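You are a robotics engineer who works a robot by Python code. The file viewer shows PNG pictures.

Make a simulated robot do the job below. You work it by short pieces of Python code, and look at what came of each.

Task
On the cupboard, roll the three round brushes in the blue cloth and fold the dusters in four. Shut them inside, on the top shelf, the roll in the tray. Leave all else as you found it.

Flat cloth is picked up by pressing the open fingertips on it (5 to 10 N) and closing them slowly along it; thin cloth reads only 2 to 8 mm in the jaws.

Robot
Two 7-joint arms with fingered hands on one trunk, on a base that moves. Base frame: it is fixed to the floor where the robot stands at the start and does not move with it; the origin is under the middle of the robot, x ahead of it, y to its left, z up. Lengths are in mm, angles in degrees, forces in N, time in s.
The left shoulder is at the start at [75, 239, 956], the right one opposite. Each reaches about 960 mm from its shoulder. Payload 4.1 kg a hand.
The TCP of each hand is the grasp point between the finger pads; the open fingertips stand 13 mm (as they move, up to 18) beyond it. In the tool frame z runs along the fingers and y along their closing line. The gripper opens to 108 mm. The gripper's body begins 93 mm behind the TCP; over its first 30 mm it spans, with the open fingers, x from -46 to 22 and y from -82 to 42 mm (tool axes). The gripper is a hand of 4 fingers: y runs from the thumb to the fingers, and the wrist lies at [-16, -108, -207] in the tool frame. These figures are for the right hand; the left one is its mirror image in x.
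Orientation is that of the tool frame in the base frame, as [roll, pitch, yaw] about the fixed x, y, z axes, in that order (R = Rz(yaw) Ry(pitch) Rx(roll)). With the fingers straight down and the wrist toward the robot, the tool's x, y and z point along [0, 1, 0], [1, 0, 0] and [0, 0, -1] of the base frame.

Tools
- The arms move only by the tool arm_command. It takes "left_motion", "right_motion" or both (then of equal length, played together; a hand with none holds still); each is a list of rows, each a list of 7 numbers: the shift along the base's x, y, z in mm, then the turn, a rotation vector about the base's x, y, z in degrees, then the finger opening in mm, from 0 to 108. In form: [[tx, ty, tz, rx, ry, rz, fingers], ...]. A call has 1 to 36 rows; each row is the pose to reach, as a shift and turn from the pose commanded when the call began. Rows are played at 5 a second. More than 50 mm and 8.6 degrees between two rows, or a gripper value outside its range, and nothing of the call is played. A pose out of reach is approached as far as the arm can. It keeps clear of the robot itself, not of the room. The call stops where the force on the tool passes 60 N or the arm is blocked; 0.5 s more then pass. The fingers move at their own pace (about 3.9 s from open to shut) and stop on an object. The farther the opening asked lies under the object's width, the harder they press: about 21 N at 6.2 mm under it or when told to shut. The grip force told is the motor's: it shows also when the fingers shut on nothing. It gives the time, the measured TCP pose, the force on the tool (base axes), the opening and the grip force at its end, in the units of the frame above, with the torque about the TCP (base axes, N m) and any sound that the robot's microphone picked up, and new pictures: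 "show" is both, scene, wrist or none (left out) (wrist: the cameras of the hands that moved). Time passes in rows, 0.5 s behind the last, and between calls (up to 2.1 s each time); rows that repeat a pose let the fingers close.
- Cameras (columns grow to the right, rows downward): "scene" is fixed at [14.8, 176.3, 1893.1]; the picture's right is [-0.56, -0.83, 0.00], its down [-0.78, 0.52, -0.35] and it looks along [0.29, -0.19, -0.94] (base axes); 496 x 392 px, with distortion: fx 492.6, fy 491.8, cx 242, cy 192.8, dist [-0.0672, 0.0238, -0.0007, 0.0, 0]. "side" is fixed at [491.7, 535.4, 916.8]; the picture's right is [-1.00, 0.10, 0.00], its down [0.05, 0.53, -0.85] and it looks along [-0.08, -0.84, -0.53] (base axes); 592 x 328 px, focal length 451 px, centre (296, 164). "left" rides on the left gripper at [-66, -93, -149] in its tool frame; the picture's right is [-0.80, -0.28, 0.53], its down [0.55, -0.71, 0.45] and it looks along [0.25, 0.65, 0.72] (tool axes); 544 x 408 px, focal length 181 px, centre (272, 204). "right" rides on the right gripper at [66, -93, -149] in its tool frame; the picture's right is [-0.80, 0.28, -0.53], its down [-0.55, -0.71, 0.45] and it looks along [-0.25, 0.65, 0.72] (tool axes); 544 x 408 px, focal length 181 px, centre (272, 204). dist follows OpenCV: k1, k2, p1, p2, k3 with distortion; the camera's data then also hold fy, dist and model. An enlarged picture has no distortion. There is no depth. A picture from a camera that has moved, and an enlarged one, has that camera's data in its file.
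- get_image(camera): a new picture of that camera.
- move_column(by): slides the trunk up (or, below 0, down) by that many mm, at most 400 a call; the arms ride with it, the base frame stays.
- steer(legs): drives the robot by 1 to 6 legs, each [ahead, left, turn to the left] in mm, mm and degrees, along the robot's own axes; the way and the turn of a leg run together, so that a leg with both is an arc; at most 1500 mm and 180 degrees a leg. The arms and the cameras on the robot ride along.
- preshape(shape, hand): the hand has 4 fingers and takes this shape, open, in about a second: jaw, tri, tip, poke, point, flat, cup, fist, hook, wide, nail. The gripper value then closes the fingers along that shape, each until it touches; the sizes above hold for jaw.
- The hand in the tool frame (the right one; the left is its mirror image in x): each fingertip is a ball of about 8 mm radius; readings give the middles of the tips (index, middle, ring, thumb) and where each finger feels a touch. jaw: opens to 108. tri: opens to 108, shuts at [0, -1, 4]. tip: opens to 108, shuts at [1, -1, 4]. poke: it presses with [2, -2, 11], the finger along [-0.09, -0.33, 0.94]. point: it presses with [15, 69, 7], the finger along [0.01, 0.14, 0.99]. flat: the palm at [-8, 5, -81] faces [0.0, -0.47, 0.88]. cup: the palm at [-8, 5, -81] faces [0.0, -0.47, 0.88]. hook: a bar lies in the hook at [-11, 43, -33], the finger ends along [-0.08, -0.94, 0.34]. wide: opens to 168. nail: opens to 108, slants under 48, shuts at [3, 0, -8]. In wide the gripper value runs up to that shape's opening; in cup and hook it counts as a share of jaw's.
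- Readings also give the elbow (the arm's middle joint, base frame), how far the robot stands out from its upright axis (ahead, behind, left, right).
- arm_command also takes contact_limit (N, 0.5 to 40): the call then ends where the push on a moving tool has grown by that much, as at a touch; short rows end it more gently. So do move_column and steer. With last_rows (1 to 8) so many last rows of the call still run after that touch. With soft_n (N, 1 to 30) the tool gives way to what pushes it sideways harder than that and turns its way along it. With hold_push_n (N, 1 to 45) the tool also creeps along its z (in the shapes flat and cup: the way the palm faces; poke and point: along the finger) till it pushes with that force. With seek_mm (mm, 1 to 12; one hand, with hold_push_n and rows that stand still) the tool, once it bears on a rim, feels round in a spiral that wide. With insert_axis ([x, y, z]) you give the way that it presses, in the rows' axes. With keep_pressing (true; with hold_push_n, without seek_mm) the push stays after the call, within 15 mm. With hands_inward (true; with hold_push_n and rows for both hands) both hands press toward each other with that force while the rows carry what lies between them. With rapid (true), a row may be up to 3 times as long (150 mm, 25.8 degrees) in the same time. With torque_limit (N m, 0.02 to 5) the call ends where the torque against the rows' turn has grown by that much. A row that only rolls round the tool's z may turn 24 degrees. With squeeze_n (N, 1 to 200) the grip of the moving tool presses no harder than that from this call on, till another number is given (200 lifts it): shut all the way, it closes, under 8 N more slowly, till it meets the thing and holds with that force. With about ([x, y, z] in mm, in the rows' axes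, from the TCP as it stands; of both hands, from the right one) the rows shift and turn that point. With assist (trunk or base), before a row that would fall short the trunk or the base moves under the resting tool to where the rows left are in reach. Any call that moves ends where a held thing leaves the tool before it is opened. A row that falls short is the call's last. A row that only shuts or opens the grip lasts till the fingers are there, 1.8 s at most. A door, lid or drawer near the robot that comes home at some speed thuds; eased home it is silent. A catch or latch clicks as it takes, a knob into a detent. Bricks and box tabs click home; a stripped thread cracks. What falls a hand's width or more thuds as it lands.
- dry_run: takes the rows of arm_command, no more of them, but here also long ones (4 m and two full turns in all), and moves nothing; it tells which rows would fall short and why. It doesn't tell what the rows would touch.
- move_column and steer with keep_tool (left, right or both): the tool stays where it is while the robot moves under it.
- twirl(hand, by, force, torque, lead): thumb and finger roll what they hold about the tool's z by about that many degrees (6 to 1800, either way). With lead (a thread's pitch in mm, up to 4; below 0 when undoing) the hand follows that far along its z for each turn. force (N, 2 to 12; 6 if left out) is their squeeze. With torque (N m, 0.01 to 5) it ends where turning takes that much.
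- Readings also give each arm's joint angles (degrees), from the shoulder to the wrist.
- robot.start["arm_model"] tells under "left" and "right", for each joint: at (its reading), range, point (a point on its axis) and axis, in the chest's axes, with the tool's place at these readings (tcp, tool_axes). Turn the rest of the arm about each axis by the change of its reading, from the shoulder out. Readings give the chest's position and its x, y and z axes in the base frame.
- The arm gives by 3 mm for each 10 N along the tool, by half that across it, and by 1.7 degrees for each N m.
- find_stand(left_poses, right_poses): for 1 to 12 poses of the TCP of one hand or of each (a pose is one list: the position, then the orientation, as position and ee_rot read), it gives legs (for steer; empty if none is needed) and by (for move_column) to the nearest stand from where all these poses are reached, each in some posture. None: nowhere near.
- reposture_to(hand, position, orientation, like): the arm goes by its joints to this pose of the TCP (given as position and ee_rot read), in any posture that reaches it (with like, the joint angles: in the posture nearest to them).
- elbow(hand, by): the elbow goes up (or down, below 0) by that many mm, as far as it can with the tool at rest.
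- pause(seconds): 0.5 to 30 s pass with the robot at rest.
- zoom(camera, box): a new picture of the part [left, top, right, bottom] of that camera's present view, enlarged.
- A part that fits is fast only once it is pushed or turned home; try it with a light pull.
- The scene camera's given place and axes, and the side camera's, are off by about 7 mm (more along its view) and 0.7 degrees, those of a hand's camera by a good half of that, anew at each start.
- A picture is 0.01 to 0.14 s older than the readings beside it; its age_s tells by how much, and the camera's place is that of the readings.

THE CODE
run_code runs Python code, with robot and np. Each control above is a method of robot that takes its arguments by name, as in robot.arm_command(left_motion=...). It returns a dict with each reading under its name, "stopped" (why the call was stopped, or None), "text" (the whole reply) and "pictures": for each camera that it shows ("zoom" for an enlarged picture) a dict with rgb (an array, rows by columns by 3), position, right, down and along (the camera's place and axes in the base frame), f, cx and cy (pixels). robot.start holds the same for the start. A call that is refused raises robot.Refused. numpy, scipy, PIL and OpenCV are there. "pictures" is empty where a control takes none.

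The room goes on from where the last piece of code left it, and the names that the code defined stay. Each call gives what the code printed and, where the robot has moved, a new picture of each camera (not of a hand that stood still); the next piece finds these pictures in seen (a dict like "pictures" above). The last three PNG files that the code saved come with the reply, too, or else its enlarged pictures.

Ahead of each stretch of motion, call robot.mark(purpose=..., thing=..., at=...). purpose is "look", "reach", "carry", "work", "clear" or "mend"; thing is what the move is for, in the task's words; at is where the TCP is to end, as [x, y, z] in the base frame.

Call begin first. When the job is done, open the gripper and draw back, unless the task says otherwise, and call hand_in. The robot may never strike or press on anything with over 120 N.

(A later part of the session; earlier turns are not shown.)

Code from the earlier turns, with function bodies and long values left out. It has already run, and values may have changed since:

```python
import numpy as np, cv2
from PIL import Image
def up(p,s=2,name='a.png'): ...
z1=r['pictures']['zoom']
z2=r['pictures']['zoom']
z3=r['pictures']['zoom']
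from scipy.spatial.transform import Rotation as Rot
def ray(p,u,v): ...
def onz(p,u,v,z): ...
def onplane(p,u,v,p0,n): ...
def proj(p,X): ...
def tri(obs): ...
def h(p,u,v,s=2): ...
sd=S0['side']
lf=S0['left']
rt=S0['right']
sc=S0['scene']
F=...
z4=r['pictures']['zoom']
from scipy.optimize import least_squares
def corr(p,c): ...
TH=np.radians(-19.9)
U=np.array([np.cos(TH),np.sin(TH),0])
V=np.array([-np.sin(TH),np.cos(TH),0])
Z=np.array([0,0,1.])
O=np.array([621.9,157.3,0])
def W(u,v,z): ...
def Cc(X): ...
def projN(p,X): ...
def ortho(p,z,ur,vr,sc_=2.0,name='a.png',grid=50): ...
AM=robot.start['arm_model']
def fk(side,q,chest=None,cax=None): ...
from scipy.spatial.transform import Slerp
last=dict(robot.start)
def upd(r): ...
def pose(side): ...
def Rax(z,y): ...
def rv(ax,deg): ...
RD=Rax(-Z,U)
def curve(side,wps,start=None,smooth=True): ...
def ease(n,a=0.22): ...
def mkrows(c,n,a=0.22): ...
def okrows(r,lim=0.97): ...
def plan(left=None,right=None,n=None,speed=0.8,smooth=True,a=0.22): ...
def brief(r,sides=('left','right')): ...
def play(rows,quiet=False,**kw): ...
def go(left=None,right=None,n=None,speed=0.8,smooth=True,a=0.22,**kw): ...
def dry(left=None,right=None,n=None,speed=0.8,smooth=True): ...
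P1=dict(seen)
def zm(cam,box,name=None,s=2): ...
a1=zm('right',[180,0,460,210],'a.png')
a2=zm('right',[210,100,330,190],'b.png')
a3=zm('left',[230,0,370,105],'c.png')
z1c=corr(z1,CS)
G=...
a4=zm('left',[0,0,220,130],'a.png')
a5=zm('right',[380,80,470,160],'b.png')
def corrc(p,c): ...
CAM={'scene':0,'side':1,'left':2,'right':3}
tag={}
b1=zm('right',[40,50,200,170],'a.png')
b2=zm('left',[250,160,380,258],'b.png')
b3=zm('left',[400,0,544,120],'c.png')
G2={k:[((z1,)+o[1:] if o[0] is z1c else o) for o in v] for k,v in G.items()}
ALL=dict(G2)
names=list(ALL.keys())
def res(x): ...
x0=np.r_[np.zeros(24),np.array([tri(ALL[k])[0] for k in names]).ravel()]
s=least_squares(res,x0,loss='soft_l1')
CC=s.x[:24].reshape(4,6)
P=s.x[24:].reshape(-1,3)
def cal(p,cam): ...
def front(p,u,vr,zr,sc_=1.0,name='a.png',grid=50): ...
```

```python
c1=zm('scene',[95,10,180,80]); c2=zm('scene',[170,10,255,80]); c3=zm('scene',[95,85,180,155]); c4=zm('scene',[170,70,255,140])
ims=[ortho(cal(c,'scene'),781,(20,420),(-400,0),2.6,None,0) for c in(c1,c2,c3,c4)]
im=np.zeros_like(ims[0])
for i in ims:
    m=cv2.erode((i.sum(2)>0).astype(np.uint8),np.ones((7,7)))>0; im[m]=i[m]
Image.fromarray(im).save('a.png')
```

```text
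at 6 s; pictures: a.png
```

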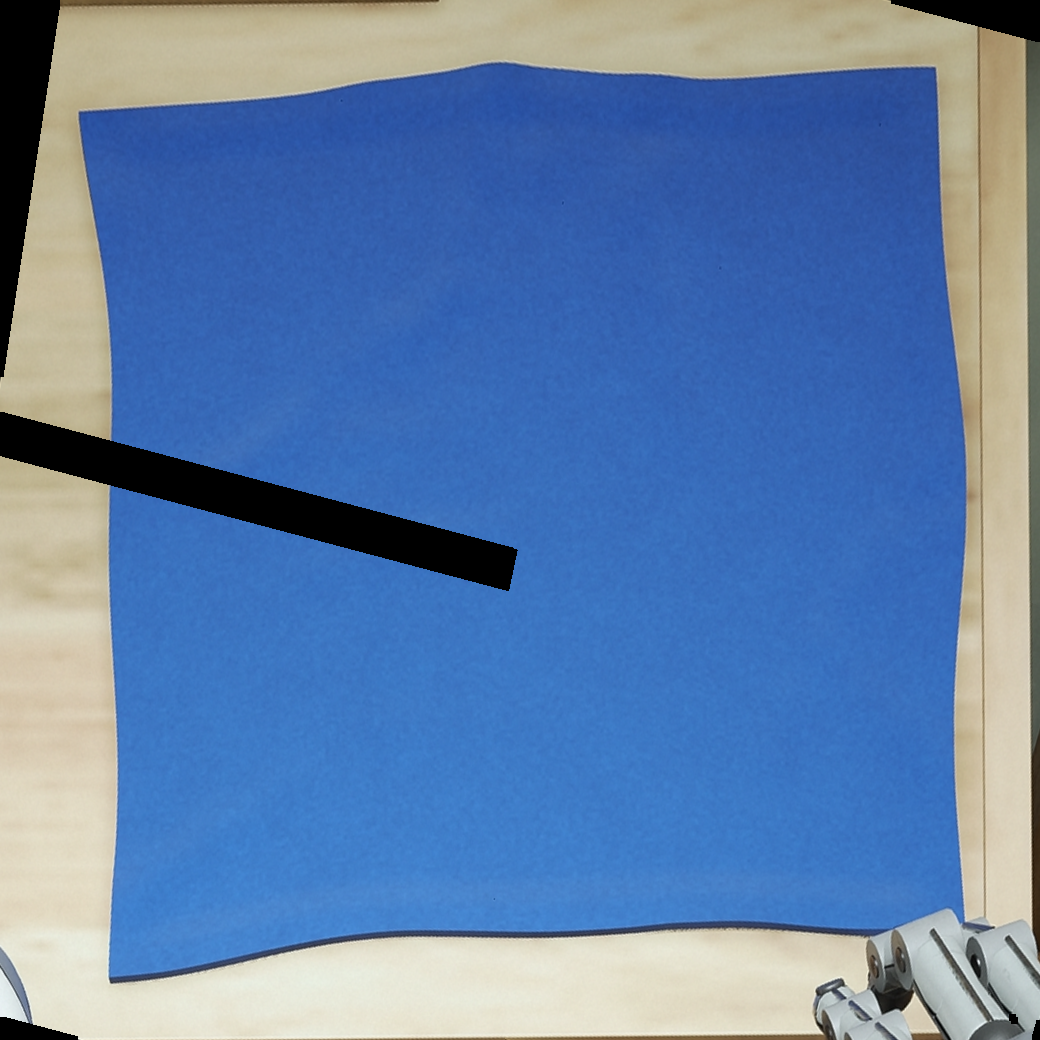

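```python
s0=cal(sc,'scene'); s1=cal(P1['scene'],'scene'); s1b=dict(s1); s1b['position']=s1['position']-[0,0,300]
print('cam',Cc(s0['position']))
for a,b in [((246,283),(244,222)),((361,215),(428,116)),((283,259),(307,184)),((327,236),(378,146))]:
    print(tri([(s0,)+a,(s1b,)+b]))
def chest_at(u,v,hd,dz):
    a=TH+np.radians(hd); return W(u,v,955.3+dz), [[np.cos(a),np.sin(a),0],[-np.sin(a),np.cos(a),0],[0,0,1]]
def chest_now(): return np.array(last['chest position']),last['chest axes']
def ik(side,p,R,ch,q0=None,wq=0.02,elb=None):
    rg=np.array(AM[side]['range']); q0=np.array(last[side+'_joint angles'] if q0 is None else q0,float); q0=np.clip(q0,rg[:,0]+1.5,rg[:,1]-1.5)
    def f(q):
        t,Rt,pts,_=fk(side,q,*ch)
        e=np.r_[t-p,np.degrees(Rot.from_matrix(Rt@R.as_matrix().T).as_rotvec())*4,(q-q0)*wq]
        return e
    s=least_squares(f,q0,bounds=(rg[:,0]+1,rg[:,1]-1),max_nfev=60)
    e=f(s.x); t,Rt,pts,_=fk(side,s.x,*ch)
    return s.x,round(float(np.linalg.norm(e[:3])),1),round(float(np.linalg.norm(e[3:6])/4),1),Cc(pts[3]),Cc(pts[5])
def hs(side,yaw=0,pitch=0):  # handshake: brush along tool x
    y=V if side=='left' else -V
    return rv(Z,yaw)*rv(V,pitch)*Rax(U,y)
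def dn(alpha=0,yaw=0,roll=0): # fingers down, pitched back by alpha
    return rv(Z,yaw)*rv(U,roll)*rv(V,-alpha)*RD
for stand in [(-440,-190,0,220),(-420,-190,0,220),(-420,-190,0,300)]:
    ch=chest_at(*stand); print(stand)
    for nm,sd_,p,R in [('brushL red','left',W(443,-26,890),hs('left',-20)),('brushL blk','left',W(443,-138,890),hs('left',-20)),('brushR blk','right',W(443,-138,890),hs('right',25)),
        ('near','left',W(60,-120,790),dn(30)),('fwd','left',W(130,-120,800),dn(-45)),('far','left',W(380,-120,800),dn(0)),('hem','left',W(365,-215,1115),dn(130)),('hemR','right',W(365,-420,1115),dn(130))]:
        print(nm,*ik(sd_,p,R,ch,q0=[40,20,-20,80,0,-40,0]))
```

```text
cam [-583.3 -187.6 1905.4]
(array([ 122.8,   91.9, 1164.2]), [2.8, 2.8])
(array([ 103.6, -114.7, 1184.8]), [1.3, 1.3])
(array([ 119.1,   23.1, 1169.2]), [0.9, 0.9])
(array([ 106.3,  -48.7, 1189.8]), [0.7, 0.7])
(-440, -190, 0, 220)
brushL red [ 35.   -3.1   7.2  71.1 118.1  25.7 -34.6] 0.0 0.0 [-125.9    6.6  876.8] [211.5 -57.  873.8]
brushL blk [ 43.6 -22.   23.9  62.4  81.5  21.3 -20.2] 0.0 0.0 [-124.8 -114.8  921.3] [ 211.5 -169.   873.8]
brushR blk [ 50.8 -22.   14.   46.3  74.9  31.2  -4.7] 0.0 0.0 [-100.9 -250.8  954.6] [ 209.7 -127.3  873.8]
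near [-16.6 -10.2 -34.2 117.8 -44.3 -46.6  27.6] 0.0 0.0 [-446.7  -38.   808.9] [-137.2 -103.8  915.1]
fwd [  46.4   17.5  -38.9   88.3   52.1 -114.    56.2] 0.0 0.0 [-61.  103.3 941.9] [ 199.8 -103.8 1022.9]
far [ 51.9  -0.6 -15.7  54.    0.1 -67.9  29.9] 0.0 0.0 [-50.2 -13.7 956.7] [ 271.7 -103.8 1007. ]
hem [ 69.6  -4.3 -73.4  21.1  82.8  99.6 -36.4] 2.2 0.6 [ -23.8  -82.4 1033.1] [ 272.2 -197.3  900.8]
hemR [ 46.1   7.7  -7.3  46.5  18.4  77.6 -12.5] 0.0 0.0 [ -62.1 -434.2  934.2] [ 276.  -436.2  899. ]
(-420, -190, 0, 220)
brushL red [ 31.5  -1.3   2.7  76.4 122.2  29.  -35.8] 0.0 0.0 [-122.6   20.4  863.2] [211.5 -57.  873.8]
brushL blk [ 38.2 -22.   18.8  69.1  90.8  22.1 -27.9] 0.0 0.0 [-126.4 -110.8  901.4] [ 211.5 -169.   873.8]
brushR blk [ 44.2 -22.    7.9  55.9  84.5  31.3 -13.5] 0.0 0.0 [-104.7 -256.6  926.9] [ 209.7 -127.3  873.8]
near [-19.7  -9.2 -36.2 119.7 -46.1 -46.   28.7] 0.0 0.0 [-446.9  -34.2  812.4] [-137.2 -103.8  915.1]
fwd [  45.1   19.7  -41.    93.6   54.6 -114.    60.1] 0.0 0.0 [-47.  119.  938.9] [ 199.8 -103.8 1022.9]
far [ 48.2  -1.2 -15.3  60.8  -1.8 -71.4  29.3] 0.0 0.0 [-45.5 -11.4 937. ] [ 271.7 -103.8 1007. ]
hem [ 57.7 -10.7 -19.4  29.3  24.1  87.2 -32.2] 0.1 0.0 [-34.6 -88.3 984.1] [ 276.  -198.8  899.1]
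hemR [ 41.6   6.9  -5.7  54.7  15.9  73.5 -12.8] 0.0 0.0 [ -63.4 -436.2  911.1] [ 276.  -436.2  899. ]
(-420, -190, 0, 300)
brushL red [ 40.7 -19.7  35.2  58.1  41.   11.9  17.9] 0.0 0.0 [-110.5  -91.8  983.7] [211.5 -57.  873.8]
brushL blk [ 44.7 -21.8  25.4  45.6  48.3  27.9  15.4] 0.0 0.0 [-100.1 -114.4 1005.2] [ 211.5 -169.   873.9]
brushR blk [ 56.8 -15.  -16.8  21.   87.   46.9  22.2] 3.0 0.6 [ -49.  -268.5 1060.2] [ 207.3 -129.9  877.2]
near [-22.8 -10.  -30.5 106.7 -53.6 -30.7  39.3] 0.0 0.0 [-463.2  -37.9  897.7] [-137.2 -103.8  915.1]
fwd [  35.     4.   -26.8   81.    26.6 -114.    39.9] 0.0 0.0 [-103.6   36.1  956. ] [ 199.8 -103.8 1022.9]
far [ 46.6  -2.1 -17.4  49.5  -3.2 -59.   32.2] 0.0 0.0 [ -54.2  -15.5 1008.2] [ 271.7 -103.8 1007. ]
hem [ 64.3  -5.3 -82.9  21.   88.6 104.7 -36.8] 11.5 2.9 [ -21.7  -79.1 1077.9] [ 256.6 -191.1  909.5]
hemR [ 45.5   7.3 -13.3  34.   22.5  91.1 -12. ] 0.0 0.0 [ -45.7 -429.  1009.9] [ 276.  -436.1  899.1]
at 6 s; pictures: none, as the robot has not moved
```

```python
def base_now():
    c=np.array(last['chest position']); a=np.array(last['chest axes'][0]); return c[:2].copy(),np.arctan2(a[1],a[0])
def leg_to(u,v,hd):
    c,a=base_now(); D=W(u,v,0)[:2]-c; th=TH+np.radians(hd)-a
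    k=np.sinc(th/2/np.pi); b=-(a+th/2); Rm=np.array([[np.cos(b),-np.sin(b)],[np.sin(b),np.cos(b)]]); al=Rm@D/k
    return [round(float(al[0]),1),round(float(al[1]),1),round(float(np.degrees(th)),2)]
def where():
    c,a=base_now(); print('base C',Cc(np.r_[c,last['chest position'][2]]),'hd',round(np.degrees(a-TH),1),last['robot x, y, heading'])
lg=leg_to(-420,-190,0); print(lg)
robot.mark(purpose='reach',thing='brushes',at=W(74,-23,871).round().tolist())
r=upd(robot.steer(legs=[lg])); brief(r); where()
r=upd(robot.move_column(by=-70)); brief(r); where()
```

```text
[137.1, 148.0, -19.9]
t 7.9 stopped None
left C [ 73.4 -24.8 941.1] rot [-179.8, 0.0, 70.0] F [1.6, 0.5, 1.4] w 107.6 gf 0.0 q [12.8, 6.0, -23.7, 135.2, -6.9, -110.9, 24.9] elb [-236.    70.6  889. ]
right C [ -23.3 -299.7  934.3] rot [155.4, 0.1, 70.0] F [0.0, 0.3, 0.6] w 107.9 gf 0.1 q [-11.9, 12.6, -53.4, 141.5, -45.3, -78.3, 40.1] elb [-417.5 -488.6  881. ]
base C [-418.9 -190.7 1255.4] hd -0.2 [158.7, 119.1, -20.1]
t 9.4 stopped None
left C [ 72.1 -25.7 872.2] rot [-179.9, 0.0, 70.0] F [1.3, -0.2, 1.5] w 107.6 gf 0.1 q [12.8, 6.1, -23.9, 135.3, -6.9, -111.0, 25.0] elb [-236.    70.6  819. ]
right C [ -24.6 -300.5  865. ] rot [155.3, 0.0, 70.0] F [1.6, -1.3, 0.9] w 107.9 gf 0.0 q [-12.0, 12.7, -53.4, 141.5, -45.3, -78.3, 40.1] elb [-417.5 -488.6  811. ]
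base C [-420.3 -191.5 1185.5] hd -0.1 [158.5, 119.0, -20.0]
at 9 s; pictures: scene, right, left, side
```

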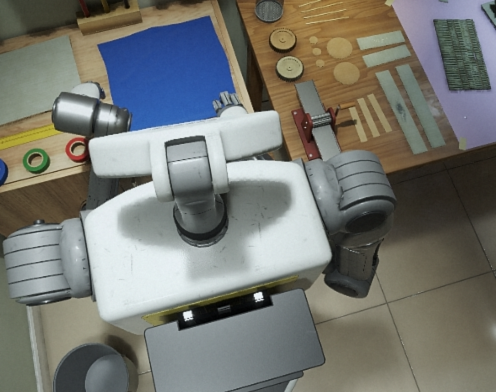

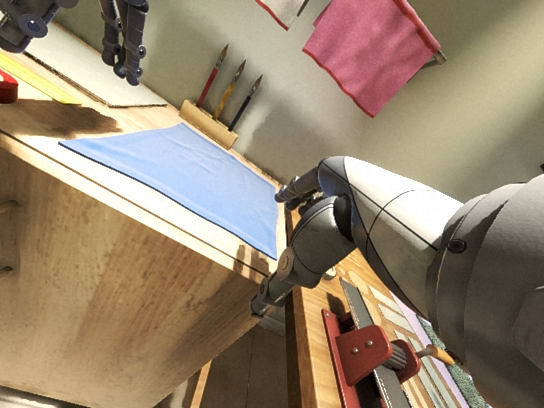

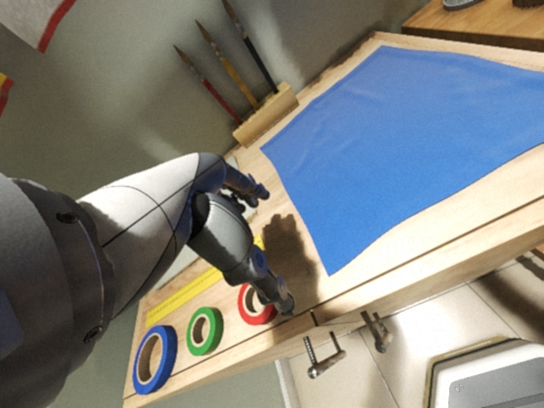

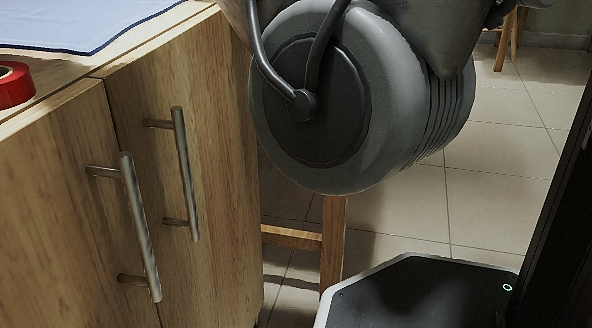

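```python
P2=dict(seen)
def overlay(p,pts,name,s=2,col=(255,0,0)):
    im=np.array(Image.fromarray(p['rgb']).resize((p['rgb'].shape[1]*s,p['rgb'].shape[0]*s),Image.LANCZOS))
    for X in pts:
        q=(proj(p,X)+0.5)*s-0.5
        if np.all(np.abs(q)<1e4): cv2.drawMarker(im,(int(round(q[0])),int(round(q[1]))),col,cv2.MARKER_CROSS,10,1)
    Image.fromarray(im).save(name)
d1=zm('left',[160,0,320,150]); d2=zm('right',[160,30,320,160])
pts=[W(443,v,z) for v in(-26,-82,-138) for z in(824.5,942,1009)]+[W(423,4.5,824.5),W(423,-167.5,824.5),W(423,4.5,776),W(423,-167.5,776)]
overlay(cal(d1,'left'),pts,'a.png'); overlay(cal(d2,'right'),pts,'b.png')
print('crimper top',Cc(tri([(cal(P2['right'],'right'),378,332),(cal(P1['right'],'right'),328,329),h(cal(z3,'scene'),283,447)])[0]))
print('crank',Cc(tri([(cal(P2['right'],'right'),432,350),(cal(P1['right'],'right'),384,364),h(cal(z3,'scene'),398,420)])[0]))
```

```text
crimper top [ -17.8 -514.2  821.3]
crank [ -30.7 -590.3  851.9]
at 9 s; pictures: a.png, b.png
```

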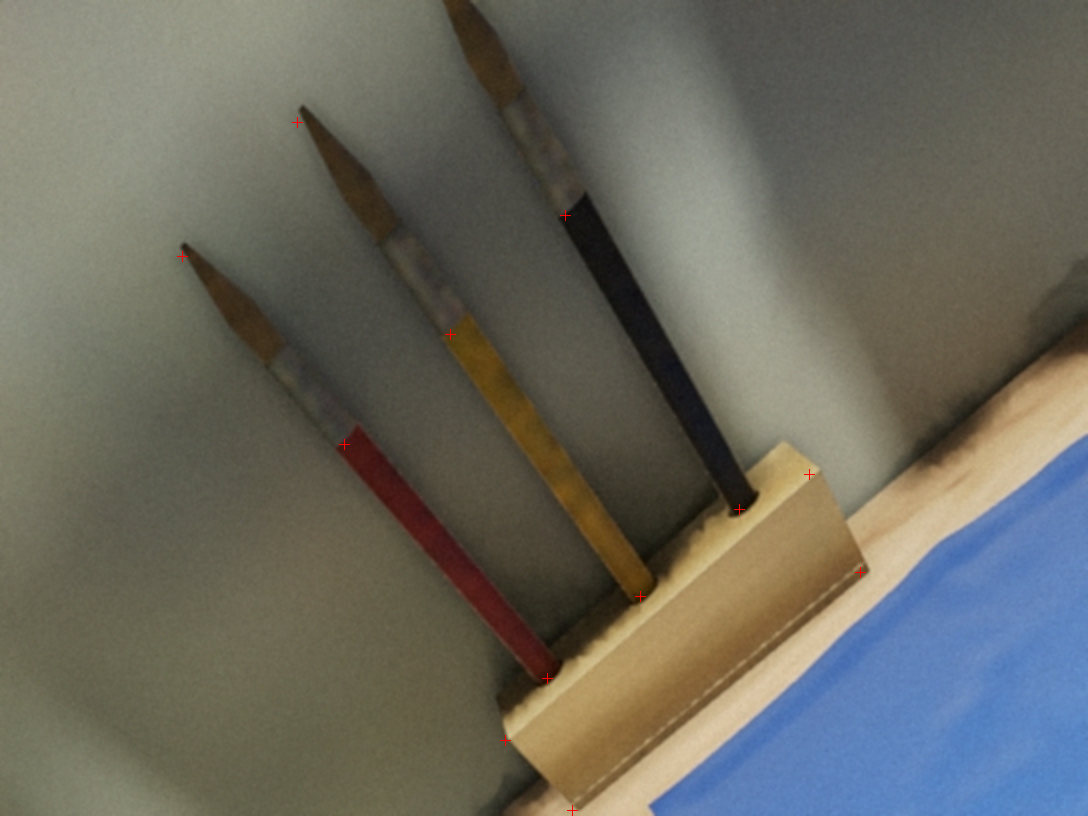

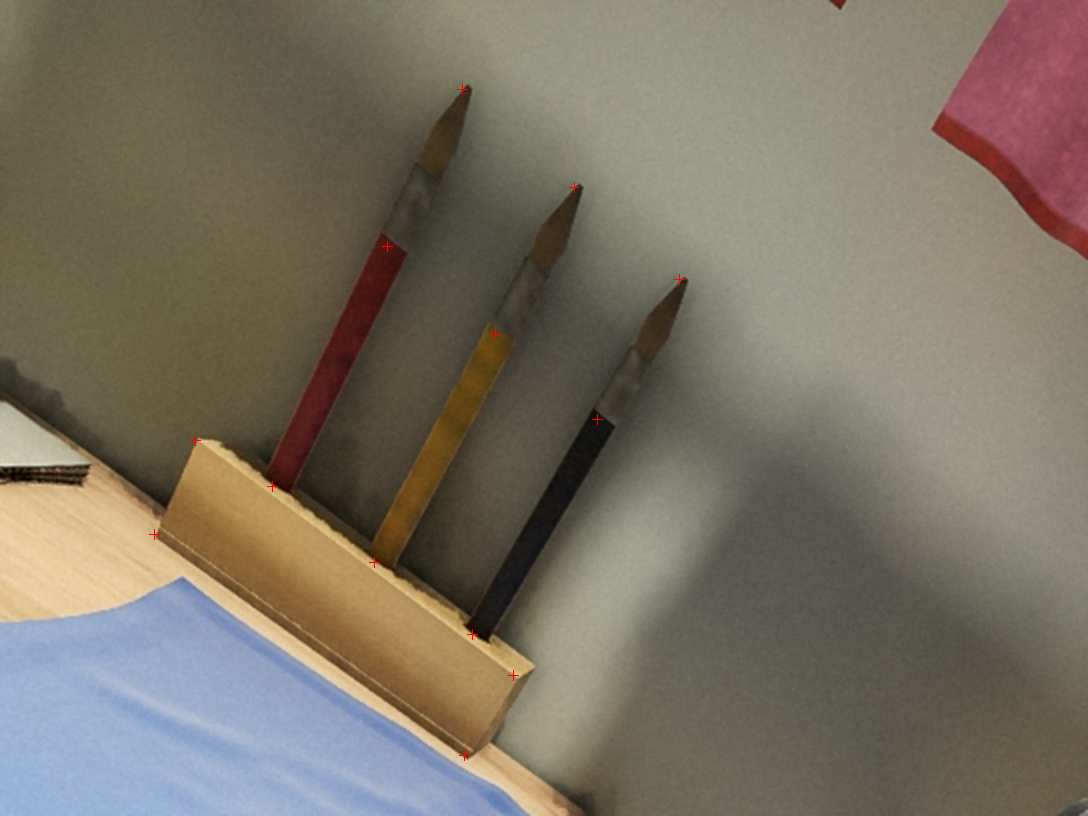

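```python
D1=cal(d1,'left');D2=cal(d2,'right')
for k,a,b in [('red hole',(548,670),(280,484)),('yel hole',(641,589),(384,561)),('blk hole',(742,503),(480,633)),('red fer',(350,436),(394,243)),('yel fer',(459,324),(502,331)),('blk fer',(574,205),(604,417)),('red tip',(184,244),(468,87)),('yel tip',(302,107),(579,186)),('rack bfr',(868,571),(471,758)),('cloth fl',(650,805),(184,577))]:
    X,e=tri([h(D1,*a),h(D2,*b)]); print(k,Cc(X),e)
import io,contextlib
def dry(left=None,right=None,n=None,speed=0.8,smooth=True):
    rows=plan(left,right,n,speed,smooth); r=robot.dry_run(**{s+'_motion':np.round(v,2).tolist() for s,v in rows.items()})
    print(len(list(rows.values())[0]),'rows:',' '.join(l for l in r['text'].split('\n') if 'fingertips' not in l)); return 'every row' in r['text']
Rg=hs('left',-20); zg=Rg.apply([0,0,1])
pg=W(440,-29,897)
wl=[(W(220,-10,900),Slerp([0,1],Rot.concatenate([pose('left')[1],Rg]))(0.6),60),(pg-zg*70,Rg,42)]
dry(left=wl)
dry(left=wl+[(pg,Rg,42)])
```

```text
red hole [441.8 -29.  827.6] [0.1, 0.1]
yel hole [444.7 -84.7 826.6] [0.8, 0.8]
blk hole [ 441.7 -140.9  827. ] [0.9, 0.9]
red fer [431.2 -31.6 944.6] [0.4, 0.4]
yel fer [428.5 -87.1 945. ] [0.5, 0.5]
blk fer [ 433.1 -141.5  944.3] [0.5, 0.5]
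red tip [ 435.1  -30.3 1010.4] [0.2, 0.2]
yel tip [ 434.4  -86.  1010.1] [0.3, 0.3]
rack bfr [ 418.7 -170.8  777.1] [1.2, 1.2]
cloth fl [366.1 -35.3 785.3] [0.5, 0.5]
19 rows: left hand would fall short: row 19 (row 19: joint 7 at its end (1 is at the shoulder); short by 6.0 mm and 1.0 degrees; another posture of the arm reaches the last pose; with assist the robot looks for a place from which the rows are in reach)
21 rows: left hand would fall short: row 18, 19, 20, 21 (row 18: joint 7 at its end (1 is at the shoulder); short by 13.0 mm and 2.0 degrees; another posture of the arm reaches the last pose; with assist the robot looks for a place from which the rows are in reach)
at 9 s; pictures: scene, side
```

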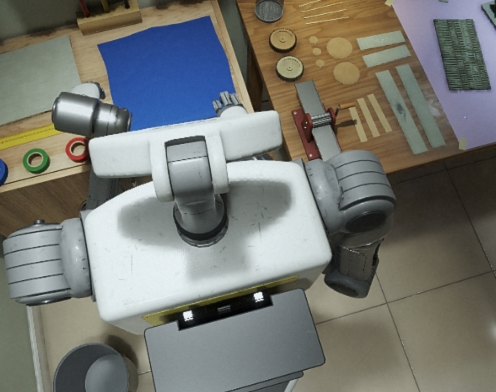

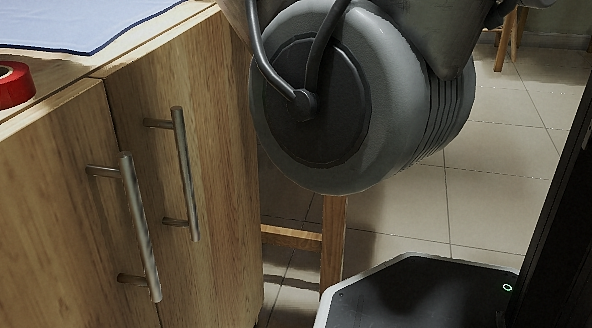

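```python
def follow(side,rows,start=None,q0=None,ch=None,show=True):
    p0,R0=start if start is not None else pose(side); q=np.array(last[side+'_joint angles'] if q0 is None else q0,float); ch=ch or chest_now(); out=[]
    for r in rows:
        q,ep,er,el,wr=ik(side,p0+r[:3],Rot.from_rotvec(np.radians(r[3:6]))*R0,ch,q0=q,wq=0.05); out.append((q,ep,er,el,wr))
    if show:
        for o in out[::3]+[out[-1]]: print('  ',o[0].round(),o[1],o[2],o[3].round(),o[4].round())
    return out
def mid(Ra,Rb,t): return Slerp([0,1],Rot.concatenate([Ra,Rb]))(t)
RL=pose('left')[1]
for yaw,pit in [(-30,0),(-35,0),(-40,0),(-20,10),(-30,10),(-25,15)]:
    Rg=rv(Z,yaw)*rv(V,pit)*Rax(U,V); zg=Rg.apply([0,0,1])
    for vb in (-29,-141):
        pg=W(440,vb,897)
        wl=[(W(220,vb*0.5+10,900),mid(RL,Rg,0.6),60),(pg-zg*70,Rg,42),(pg,Rg,42),(pg+55*Z,Rg,42)]
        print(yaw,pit,vb,end=' '); dry(left=wl)
    o=follow('left',plan(left=wl)['left'],show=False); print('   ',o[-1][0])
```

```text
-30 0 -29 22 rows: left hand would fall short: row 18, 19, 20 (row 18: joint 7 at its end (1 is at the shoulder); short by 33.0 mm and 0.0 degrees; another posture of the arm reaches the last pose; with assist the robot looks for a place from which the rows are in reach)
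-30 0 -141 22 rows: left hand would fall short: row 17, 18, 19, 20, 21, 22 (row 17: joint 7 at its end (1 is at the shoulder); short by 8.0 mm and 2.0 degrees; another posture of the arm reaches the last pose; with assist the robot looks for a place from which the rows are in reach)
    [ 36.2 -11.9   3.3  58.  -90.  -20.9 171. ]
-35 0 -29 21 rows: left hand would fall short: row 18, 19 (row 18: the arm would meet the robot's body; short by 25.0 mm and 0.0 degrees; another posture of the arm reaches the last pose; with assist the robot looks for a place from which the rows are in reach)
-35 0 -141 21 rows: left hand would fall short: row 17, 18, 19, 20 (row 17: joint 7 at its end (1 is at the shoulder); short by 40.0 mm and 1.0 degrees; another posture of the arm reaches the last pose; with assist the robot looks for a place from which the rows are in reach)
    [ 35.8 -10.9   5.   58.4 -90.  -13.9 171. ]
-40 0 -29 21 rows: every row is in reach
-40 0 -141 21 rows: left hand would fall short: row 17, 18, 19, 20 (row 17: the arm would meet the robot's body; short by 36.0 mm and 1.0 degrees; another posture of the arm reaches the last pose; with assist the robot looks for a place from which the rows are in reach)
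    [ 39.4 -21.4  20.2  62.1 -47.2  -4.8 111.9]
-20 10 -29 21 rows: every row is in reach
-20 10 -141 21 rows: every row is in reach
    [ 40.  -15.8   2.4  56.9 -80.3 -37.8 155. ]
-30 10 -29 20 rows: every row is in reach
-30 10 -141 20 rows: every row is in reach
    [ 38.4 -17.7   8.4  62.2 -68.2 -25.  136.3]
-25 15 -29 20 rows: every row is in reach
-25 15 -141 20 rows: every row is in reach
    [ 40.3 -18.    6.   61.6 -67.9 -35.1 135.2]
at 9 s; pictures: scene, side
```

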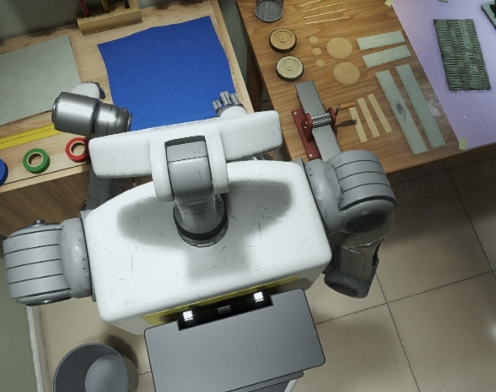

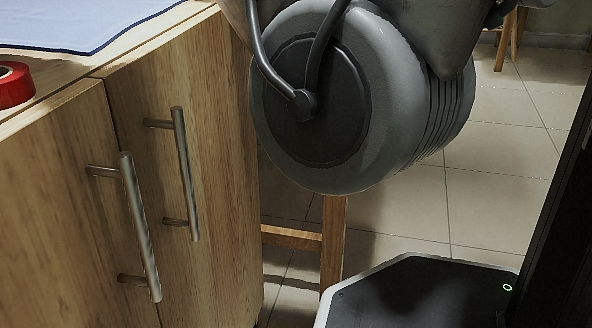

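```python
Rg=rv(Z,-28)*rv(V,10)*Rax(U,V); zg=Rg.apply([0,0,1]); yg=Rg.apply([0,1,0])
pg=W(440,-29,897)
wl=[(W(220,-5,905),mid(RL,Rg,0.6),60),(pg-zg*65,Rg,40)]
wr=[(W(-40,-375,880),None,None)]
if dry(left=wl,right=wr):
    robot.mark(purpose='reach',thing='red brush',at=pg.round().tolist())
    go(left=wl,right=wr,speed=0.9)
```

```text
17 rows: right hand would fall short: row 6, 7, 8, 9, 10, 11, 12, 13, 14, 15, 16, 17 (row 6: joint 4 at its end (1 is at the shoulder); short by 5.0 mm and 0.0 degrees; the last pose is in reach with the trunk moved by 50.0 mm; with assist the robot looks for a place from which the rows are in reach)
at 9 s; pictures: scene, side
```

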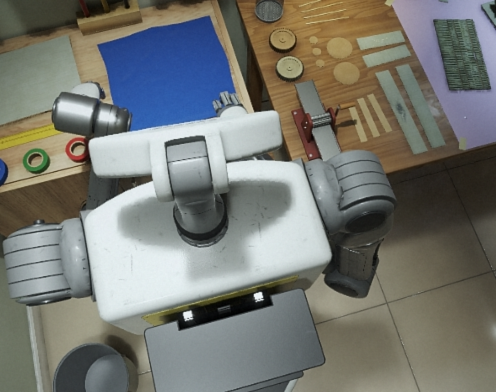

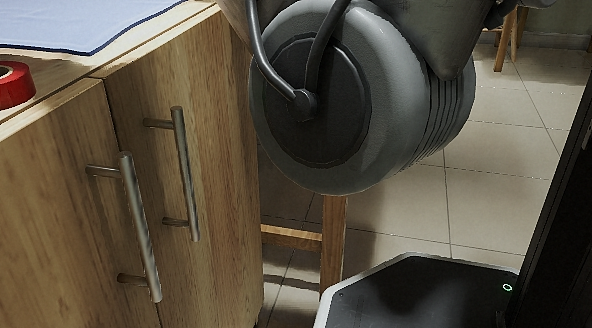

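```python
wr=[(W(0,-385,850),None,60)]
if dry(left=wl,right=wr):
    robot.mark(purpose='reach',thing='red brush',at=pg.round().tolist())
    go(left=wl,right=wr,speed=0.9)
```

```text
17 rows: every row is in reach
t 13.6 stopped None
left C [382.9   1.  908.8] rot [180.0, 79.9, 132.0] F [-2.6, 0.6, 3.4] w 45.2 gf 7.5 q [23.0, 5.7, -12.5, 80.8, -45.8, -33.6, 140.3] elb [-169.1   65.   845. ]
right C [  -0.1 -385.2  849.5] rot [155.4, 0.0, 70.0] F [1.4, -0.4, 0.5] w 60.4 gf 0.0 q [-14.1, 24.8, -40.0, 143.6, -31.5, -70.1, 43.2] elb [-428.1 -571.1  836. ]
  | left joints allow a turn about the tool's z of: [20.0, -200.0]
  | right joints allow a turn about the tool's z of: [50.0, 0.0]
at 14 s; pictures: scene, right, left, side
```

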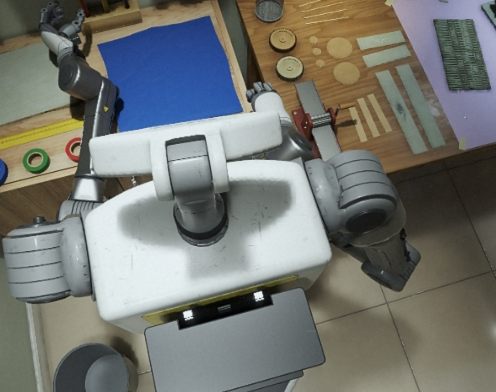

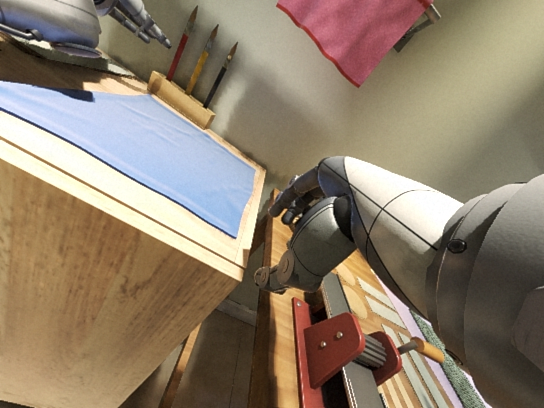

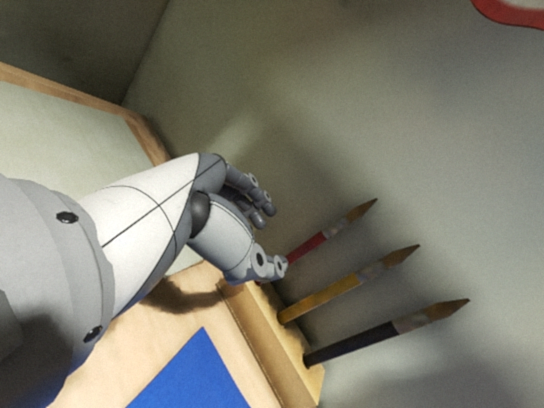

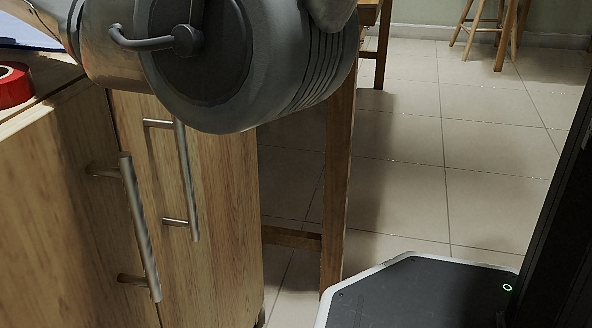

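```python
P3=dict(seen)
print({k:v for k,v in last.items() if k.startswith('left')})
e1=zm('left',[240,180,480,380],'a.png'); e2=zm('right',[100,0,260,130],'b.png'); e3=zm('scene',[20,0,160,100],'c.png')
```

```text
{'left_position': [982.3, 27.9, 908.8], 'left_ee_rot': [180.0, 79.9, 132.0], 'left_wrist_force': [-2.6, 0.6, 3.4], 'left_wrist_torque': [0.52, 0.23, 0.01], 'left_gripper_width': 45.2, 'left_finger_force': 7.5, 'left_shape': 'jaw', 'left_fingertips': [[-7.4, 33.7, 4.8], [10.1, 28.0, 4.0], [26.9, 28.0, 0.4], [0.6, -27.8, 3.3]], 'left_joint angles': [23.0, 5.7, -12.5, 80.8, -45.8, -33.6, 140.3], 'left_elbow': [485.0, 276.0, 845.0], "left joints allow a turn about the tool's z of": [20.0, -200.0]}
at 14 s; pictures: a.png, b.png, c.png
```

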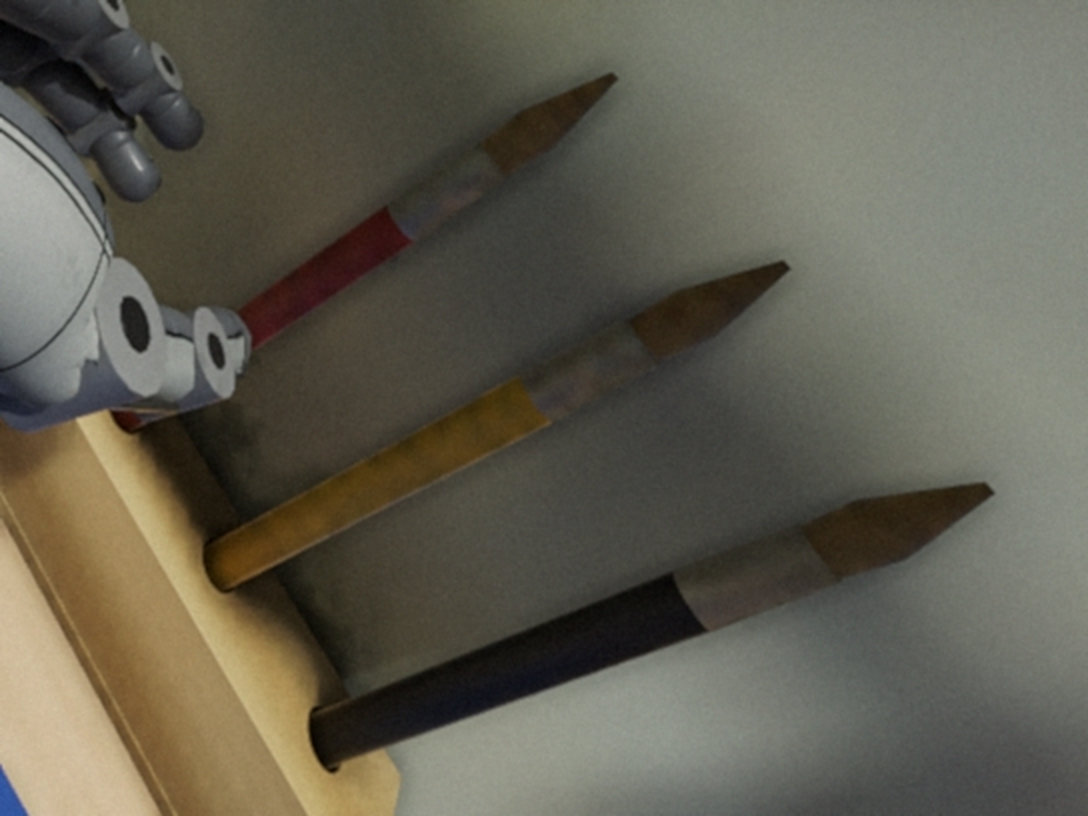

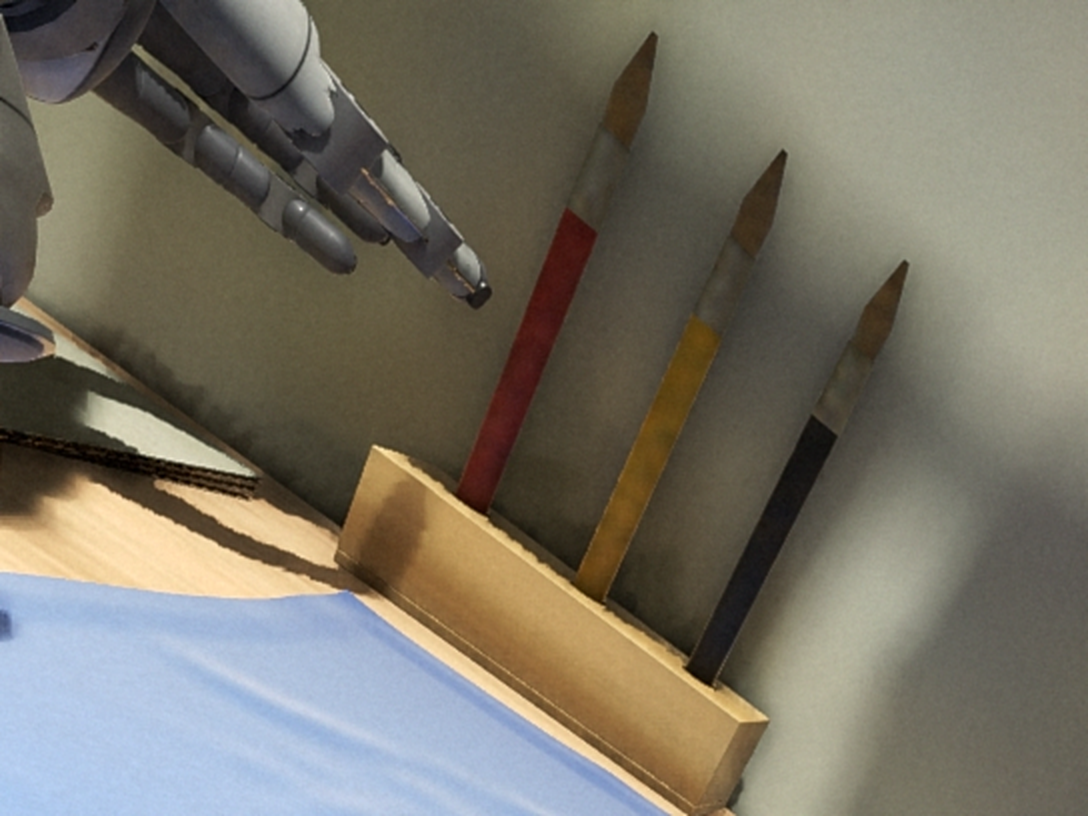

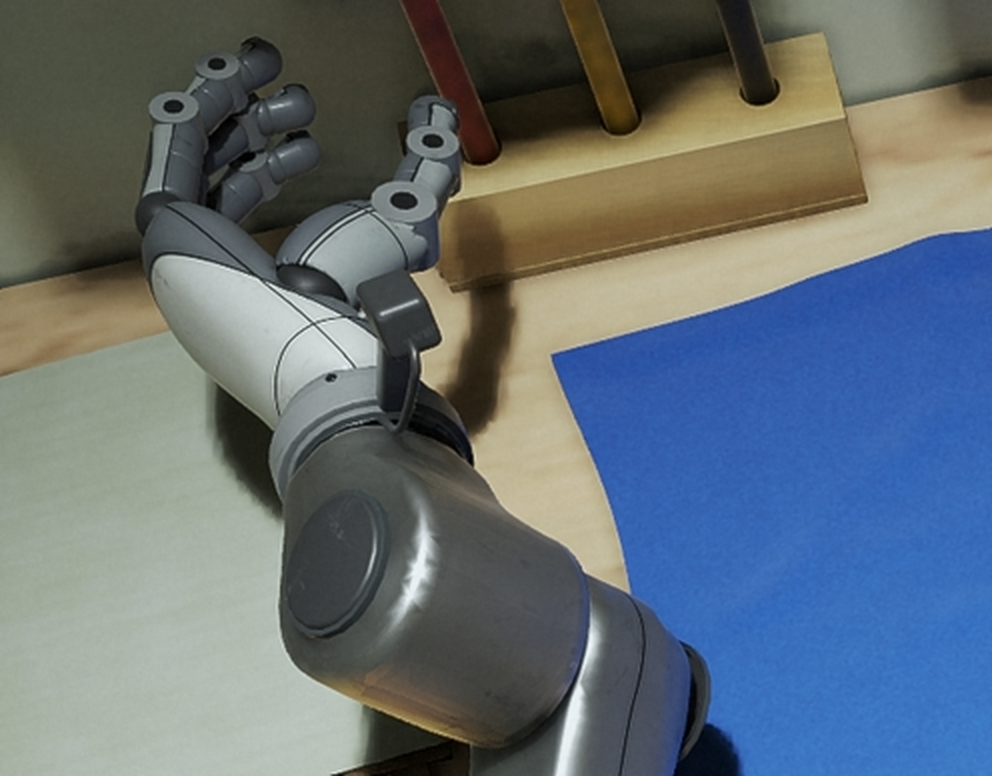

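```python
E1=cal(e1,'left');E2=cal(e2,'right');E3=cal(e3,'scene')
for k,ob in {'red fer':[h(E1,402,223),h(E2,583,221),h(D1,350,436),h(D2,394,243)],'yel fer':[h(E1,538,399),h(E2,708,328),h(D1,459,324),h(D2,502,331)],'blk fer':[h(E1,692,601),h(E2,826,425),h(D1,574,205),h(D2,604,417)],
 'red tip':[h(E1,615,76),h(E2,654,34),h(D1,184,244),h(D2,468,87)],'yel tip':[h(E1,787,265),h(E2,784,152),h(D1,302,107),h(D2,579,186)],'blk tip':[h(E1,991,487),h(E2,906,262),h(D2,685,279)],
 'yel hole':[h(E1,226,565),h(E2,591,595),h(D1,641,589),h(D2,384,561)],'blk hole':[h(E1,330,738),h(E2,703,678),h(D1,742,503),h(D2,480,633)]}.items():
    X,e=tri(ob); print(k,Cc(X),e,Cc(tri(ob[:2])[0]),Cc(tri([ob[0],ob[2]])[0]))
# thumb and index tips as the scene camera sees them
p,R=pose('left')
for t,(u,v) in zip([0,3],[(261,62),(434,116)]):
    X=p+R.apply(last['left_fingertips'][t]); print(Cc(X),Cc(onz(*h(E3,u,v),X[2])))
print([Cc(onz(*h(E3,u,v),826)) for u,v in[(482,151),(621,121),(759,91)]])
```

```text
red fer [438.7 -28.7 944.1] [2.4, 1.4, 1.9, 1.0] [439.5 -27.3 944.1] [454.2 -27.5 939.6]
yel fer [438.3 -85.  944.1] [1.7, 0.8, 2.0, 1.1] [439.2 -84.  944. ] [448.  -86.4 941. ]
blk fer [ 438.4 -140.6  944. ] [1.6, 1.5, 1.5, 0.6] [ 438.6 -139.8  944.2] [ 443.7 -142.3  941.9]
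red tip [ 440.4  -28.  1010.8] [1.3, 1.0, 1.6, 0.4] [ 440.9  -26.8 1011.1] [ 455.5  -27.4 1010.7]
yel tip [ 439.3  -84.6 1010.5] [0.9, 1.0, 1.5, 0.3] [ 439.4  -83.7 1010.7] [ 446.8  -85.8 1010.4]
blk tip [ 439.5 -140.2 1010.6] [0.3, 0.7, 0.7] [ 439.  -139.7 1010.7] [ 440.7 -140.6 1010.5]
yel hole [439.3 -84.7 827.6] [2.4, 0.4, 0.7, 2.0] [438.7 -84.  827. ] [436.3 -83.5 828.5]
blk hole [ 439.5 -140.5  827.3] [2.2, 1.2, 0.4, 1.5] [ 439.1 -140.1  827.1] [ 438.4 -139.5  826.8]
[404.1  27.9 915.2] [420.9  34.  915.2]
[372.6 -25.  907.6] [386.9 -23.  907.6]
[array([443.9, -25.4, 826. ]), array([444.6, -81.4, 826. ]), array([ 445.5, -137.5,  826. ])]
at 14 s; pictures: none, as the robot has not moved
```

```python
def tips(side):
    p,R=pose(side); return [p+R.apply(t) for t in last[side+'_fingertips']]
def ovballs(p,pts,name,s=2,rad=8,extra=()):
    im=np.array(Image.fromarray(p['rgb']).resize((p['rgb'].shape[1]*s,p['rgb'].shape[0]*s),Image.LANCZOS))
    for X in pts:
        q=(proj(p,X)+0.5)*s-0.5; d=(X-p['position'])@p['along']
        if d>5 and np.all(np.abs(q)<1e4): cv2.circle(im,(int(round(q[0])),int(round(q[1]))),int(rad*p['f']*s/d),(0,255,0),1)
    for X in extra:
        q=(proj(p,X)+0.5)*s-0.5
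        if np.all(np.abs(q)<1e4): cv2.drawMarker(im,(int(round(q[0])),int(round(q[1]))),(255,0,0),cv2.MARKER_CROSS,10,1)
    Image.fromarray(im).save(name)
ovballs(E1,tips('left'),'a.png');ovballs(E2,tips('left'),'b.png');ovballs(E3,tips('left'),'c.png')
```

```text
at 14 s; pictures: a.png, b.png, c.png
```

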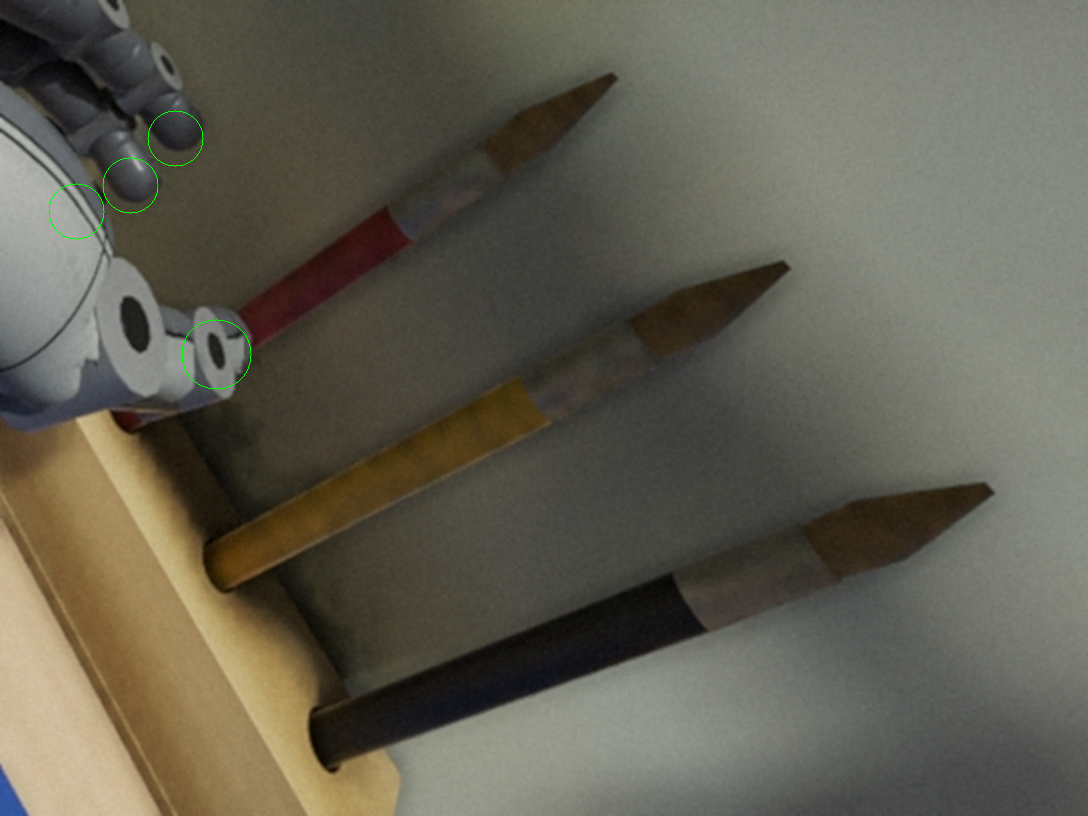

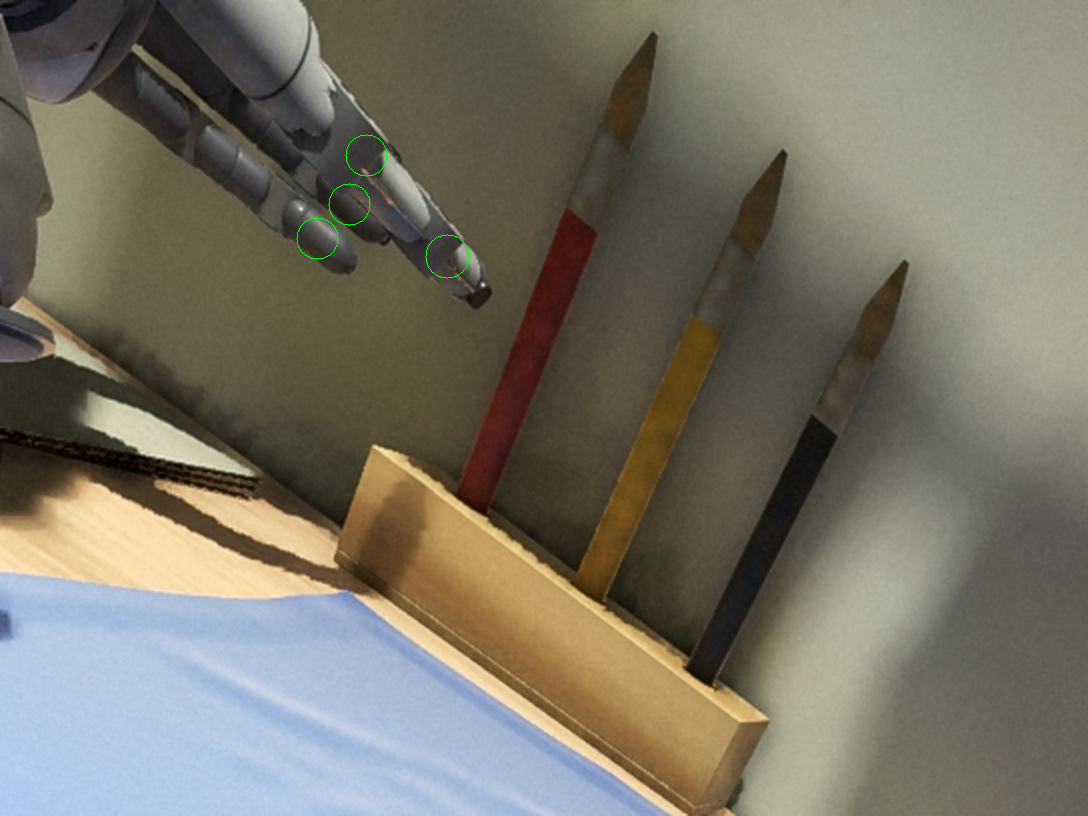

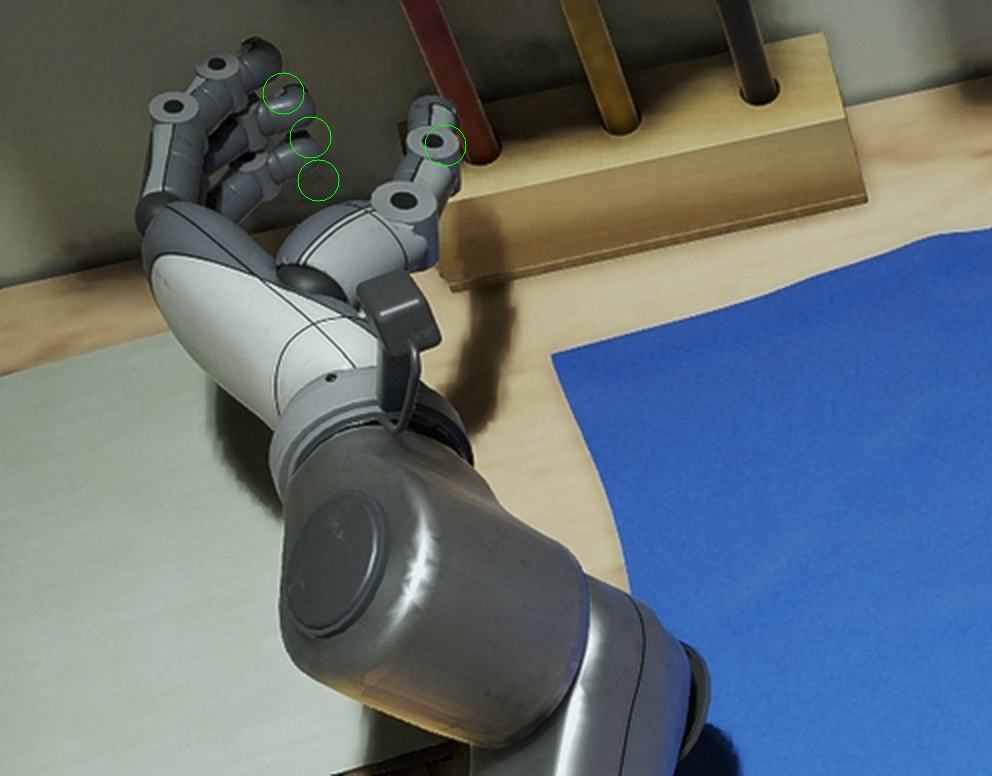

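```python
T=tips('left')
obs={'thumb':[(e1,222,335),(e2,468,283),(e3,434,116)],'index':[(e1,176,121),(e3,261,62)],'mid':[(e1,133,174),(e2,372,226),(e3,295,104)],'ring':[(e2,336,254),(e3,299,152)]}
cn={id(e1):'left',id(e2):'right',id(e3):'scene'}
for k,t in zip(['index','mid','ring','thumb'],T):
    X,e=tri([h(cal(p,cn[id(p)]),u,v) for p,u,v in obs[k]]); X2,e_=tri([h(p,u,v) for p,u,v in obs[k]])
    print(k,'told',Cc(t),'cal',Cc(X),e,'raw',Cc(X2),e_)
for p in(e1,e2,e3): print({a:b for a,b in p.items() if a!='rgb'})
print(P3['left']['position'],P3['right']['position'],last['right_position'],last['left_position'])
r=robot.get_image(camera='left'); print(r['text'], r['pictures']['left']['position'])
```

```text
index told [404.1  27.9 915.2] cal [427.5  36.8 908.1] [1.4, 1.4] raw [373.9  37.9 927.2] [12.8, 12.8]
mid told [398.   24.7 898.2] cal [417.5  29.3 893.7] [3.9, 2.5, 1.5] raw [404.5  34.6 888. ] [7.0, 15.6, 21.9]
ring told [392.3  27.7 882.2] cal [411.1  32.9 879.4] [0.9, 0.9] raw [397.1  41.8 869. ] [19.2, 19.2]
thumb told [372.6 -25.  907.6] cal [391.3 -22.8 902.4] [1.6, 1.4, 0.8] raw [375.7 -17.3 898.4] [8.1, 15.6, 21.9]
{'position': array([822.6,  65.5, 998.8]), 'right': array([ 0.2, -0.7,  0.7]), 'down': array([-0.3, -0.7, -0.6]), 'along': array([ 0.9, -0.1, -0.4]), 'f': 368.4, 'cx': 92.5, 'cy': 49.0, 'age_s': 0.019}
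{'position': array([375.4, -93.3, 945.7]), 'right': array([-0.2, -0.8,  0.6]), 'down': array([-0.6, -0.4, -0.7]), 'along': array([ 0.8, -0.5, -0.4]), 'f': 566.7, 'cx': 560.7, 'cy': 640.2, 'age_s': 0.042}
{'position': array([  14.8,  176.3, 1893.1]), 'right': array([-0.6, -0.8,  0. ]), 'down': array([-0.8,  0.5, -0.3]), 'along': array([ 0.3, -0.2, -0.9]), 'f': 1690.9, 'cx': 778.4, 'cy': 692.3, 'age_s': 0.04}
[822.6  65.5 998.8] [375.4 -93.3 945.7] [490.7, -204.9, 849.5] [982.3, 27.9, 908.8]
taken [822.6  65.5 998.8]
at 14 s; pictures: none, as the robot has not moved
```

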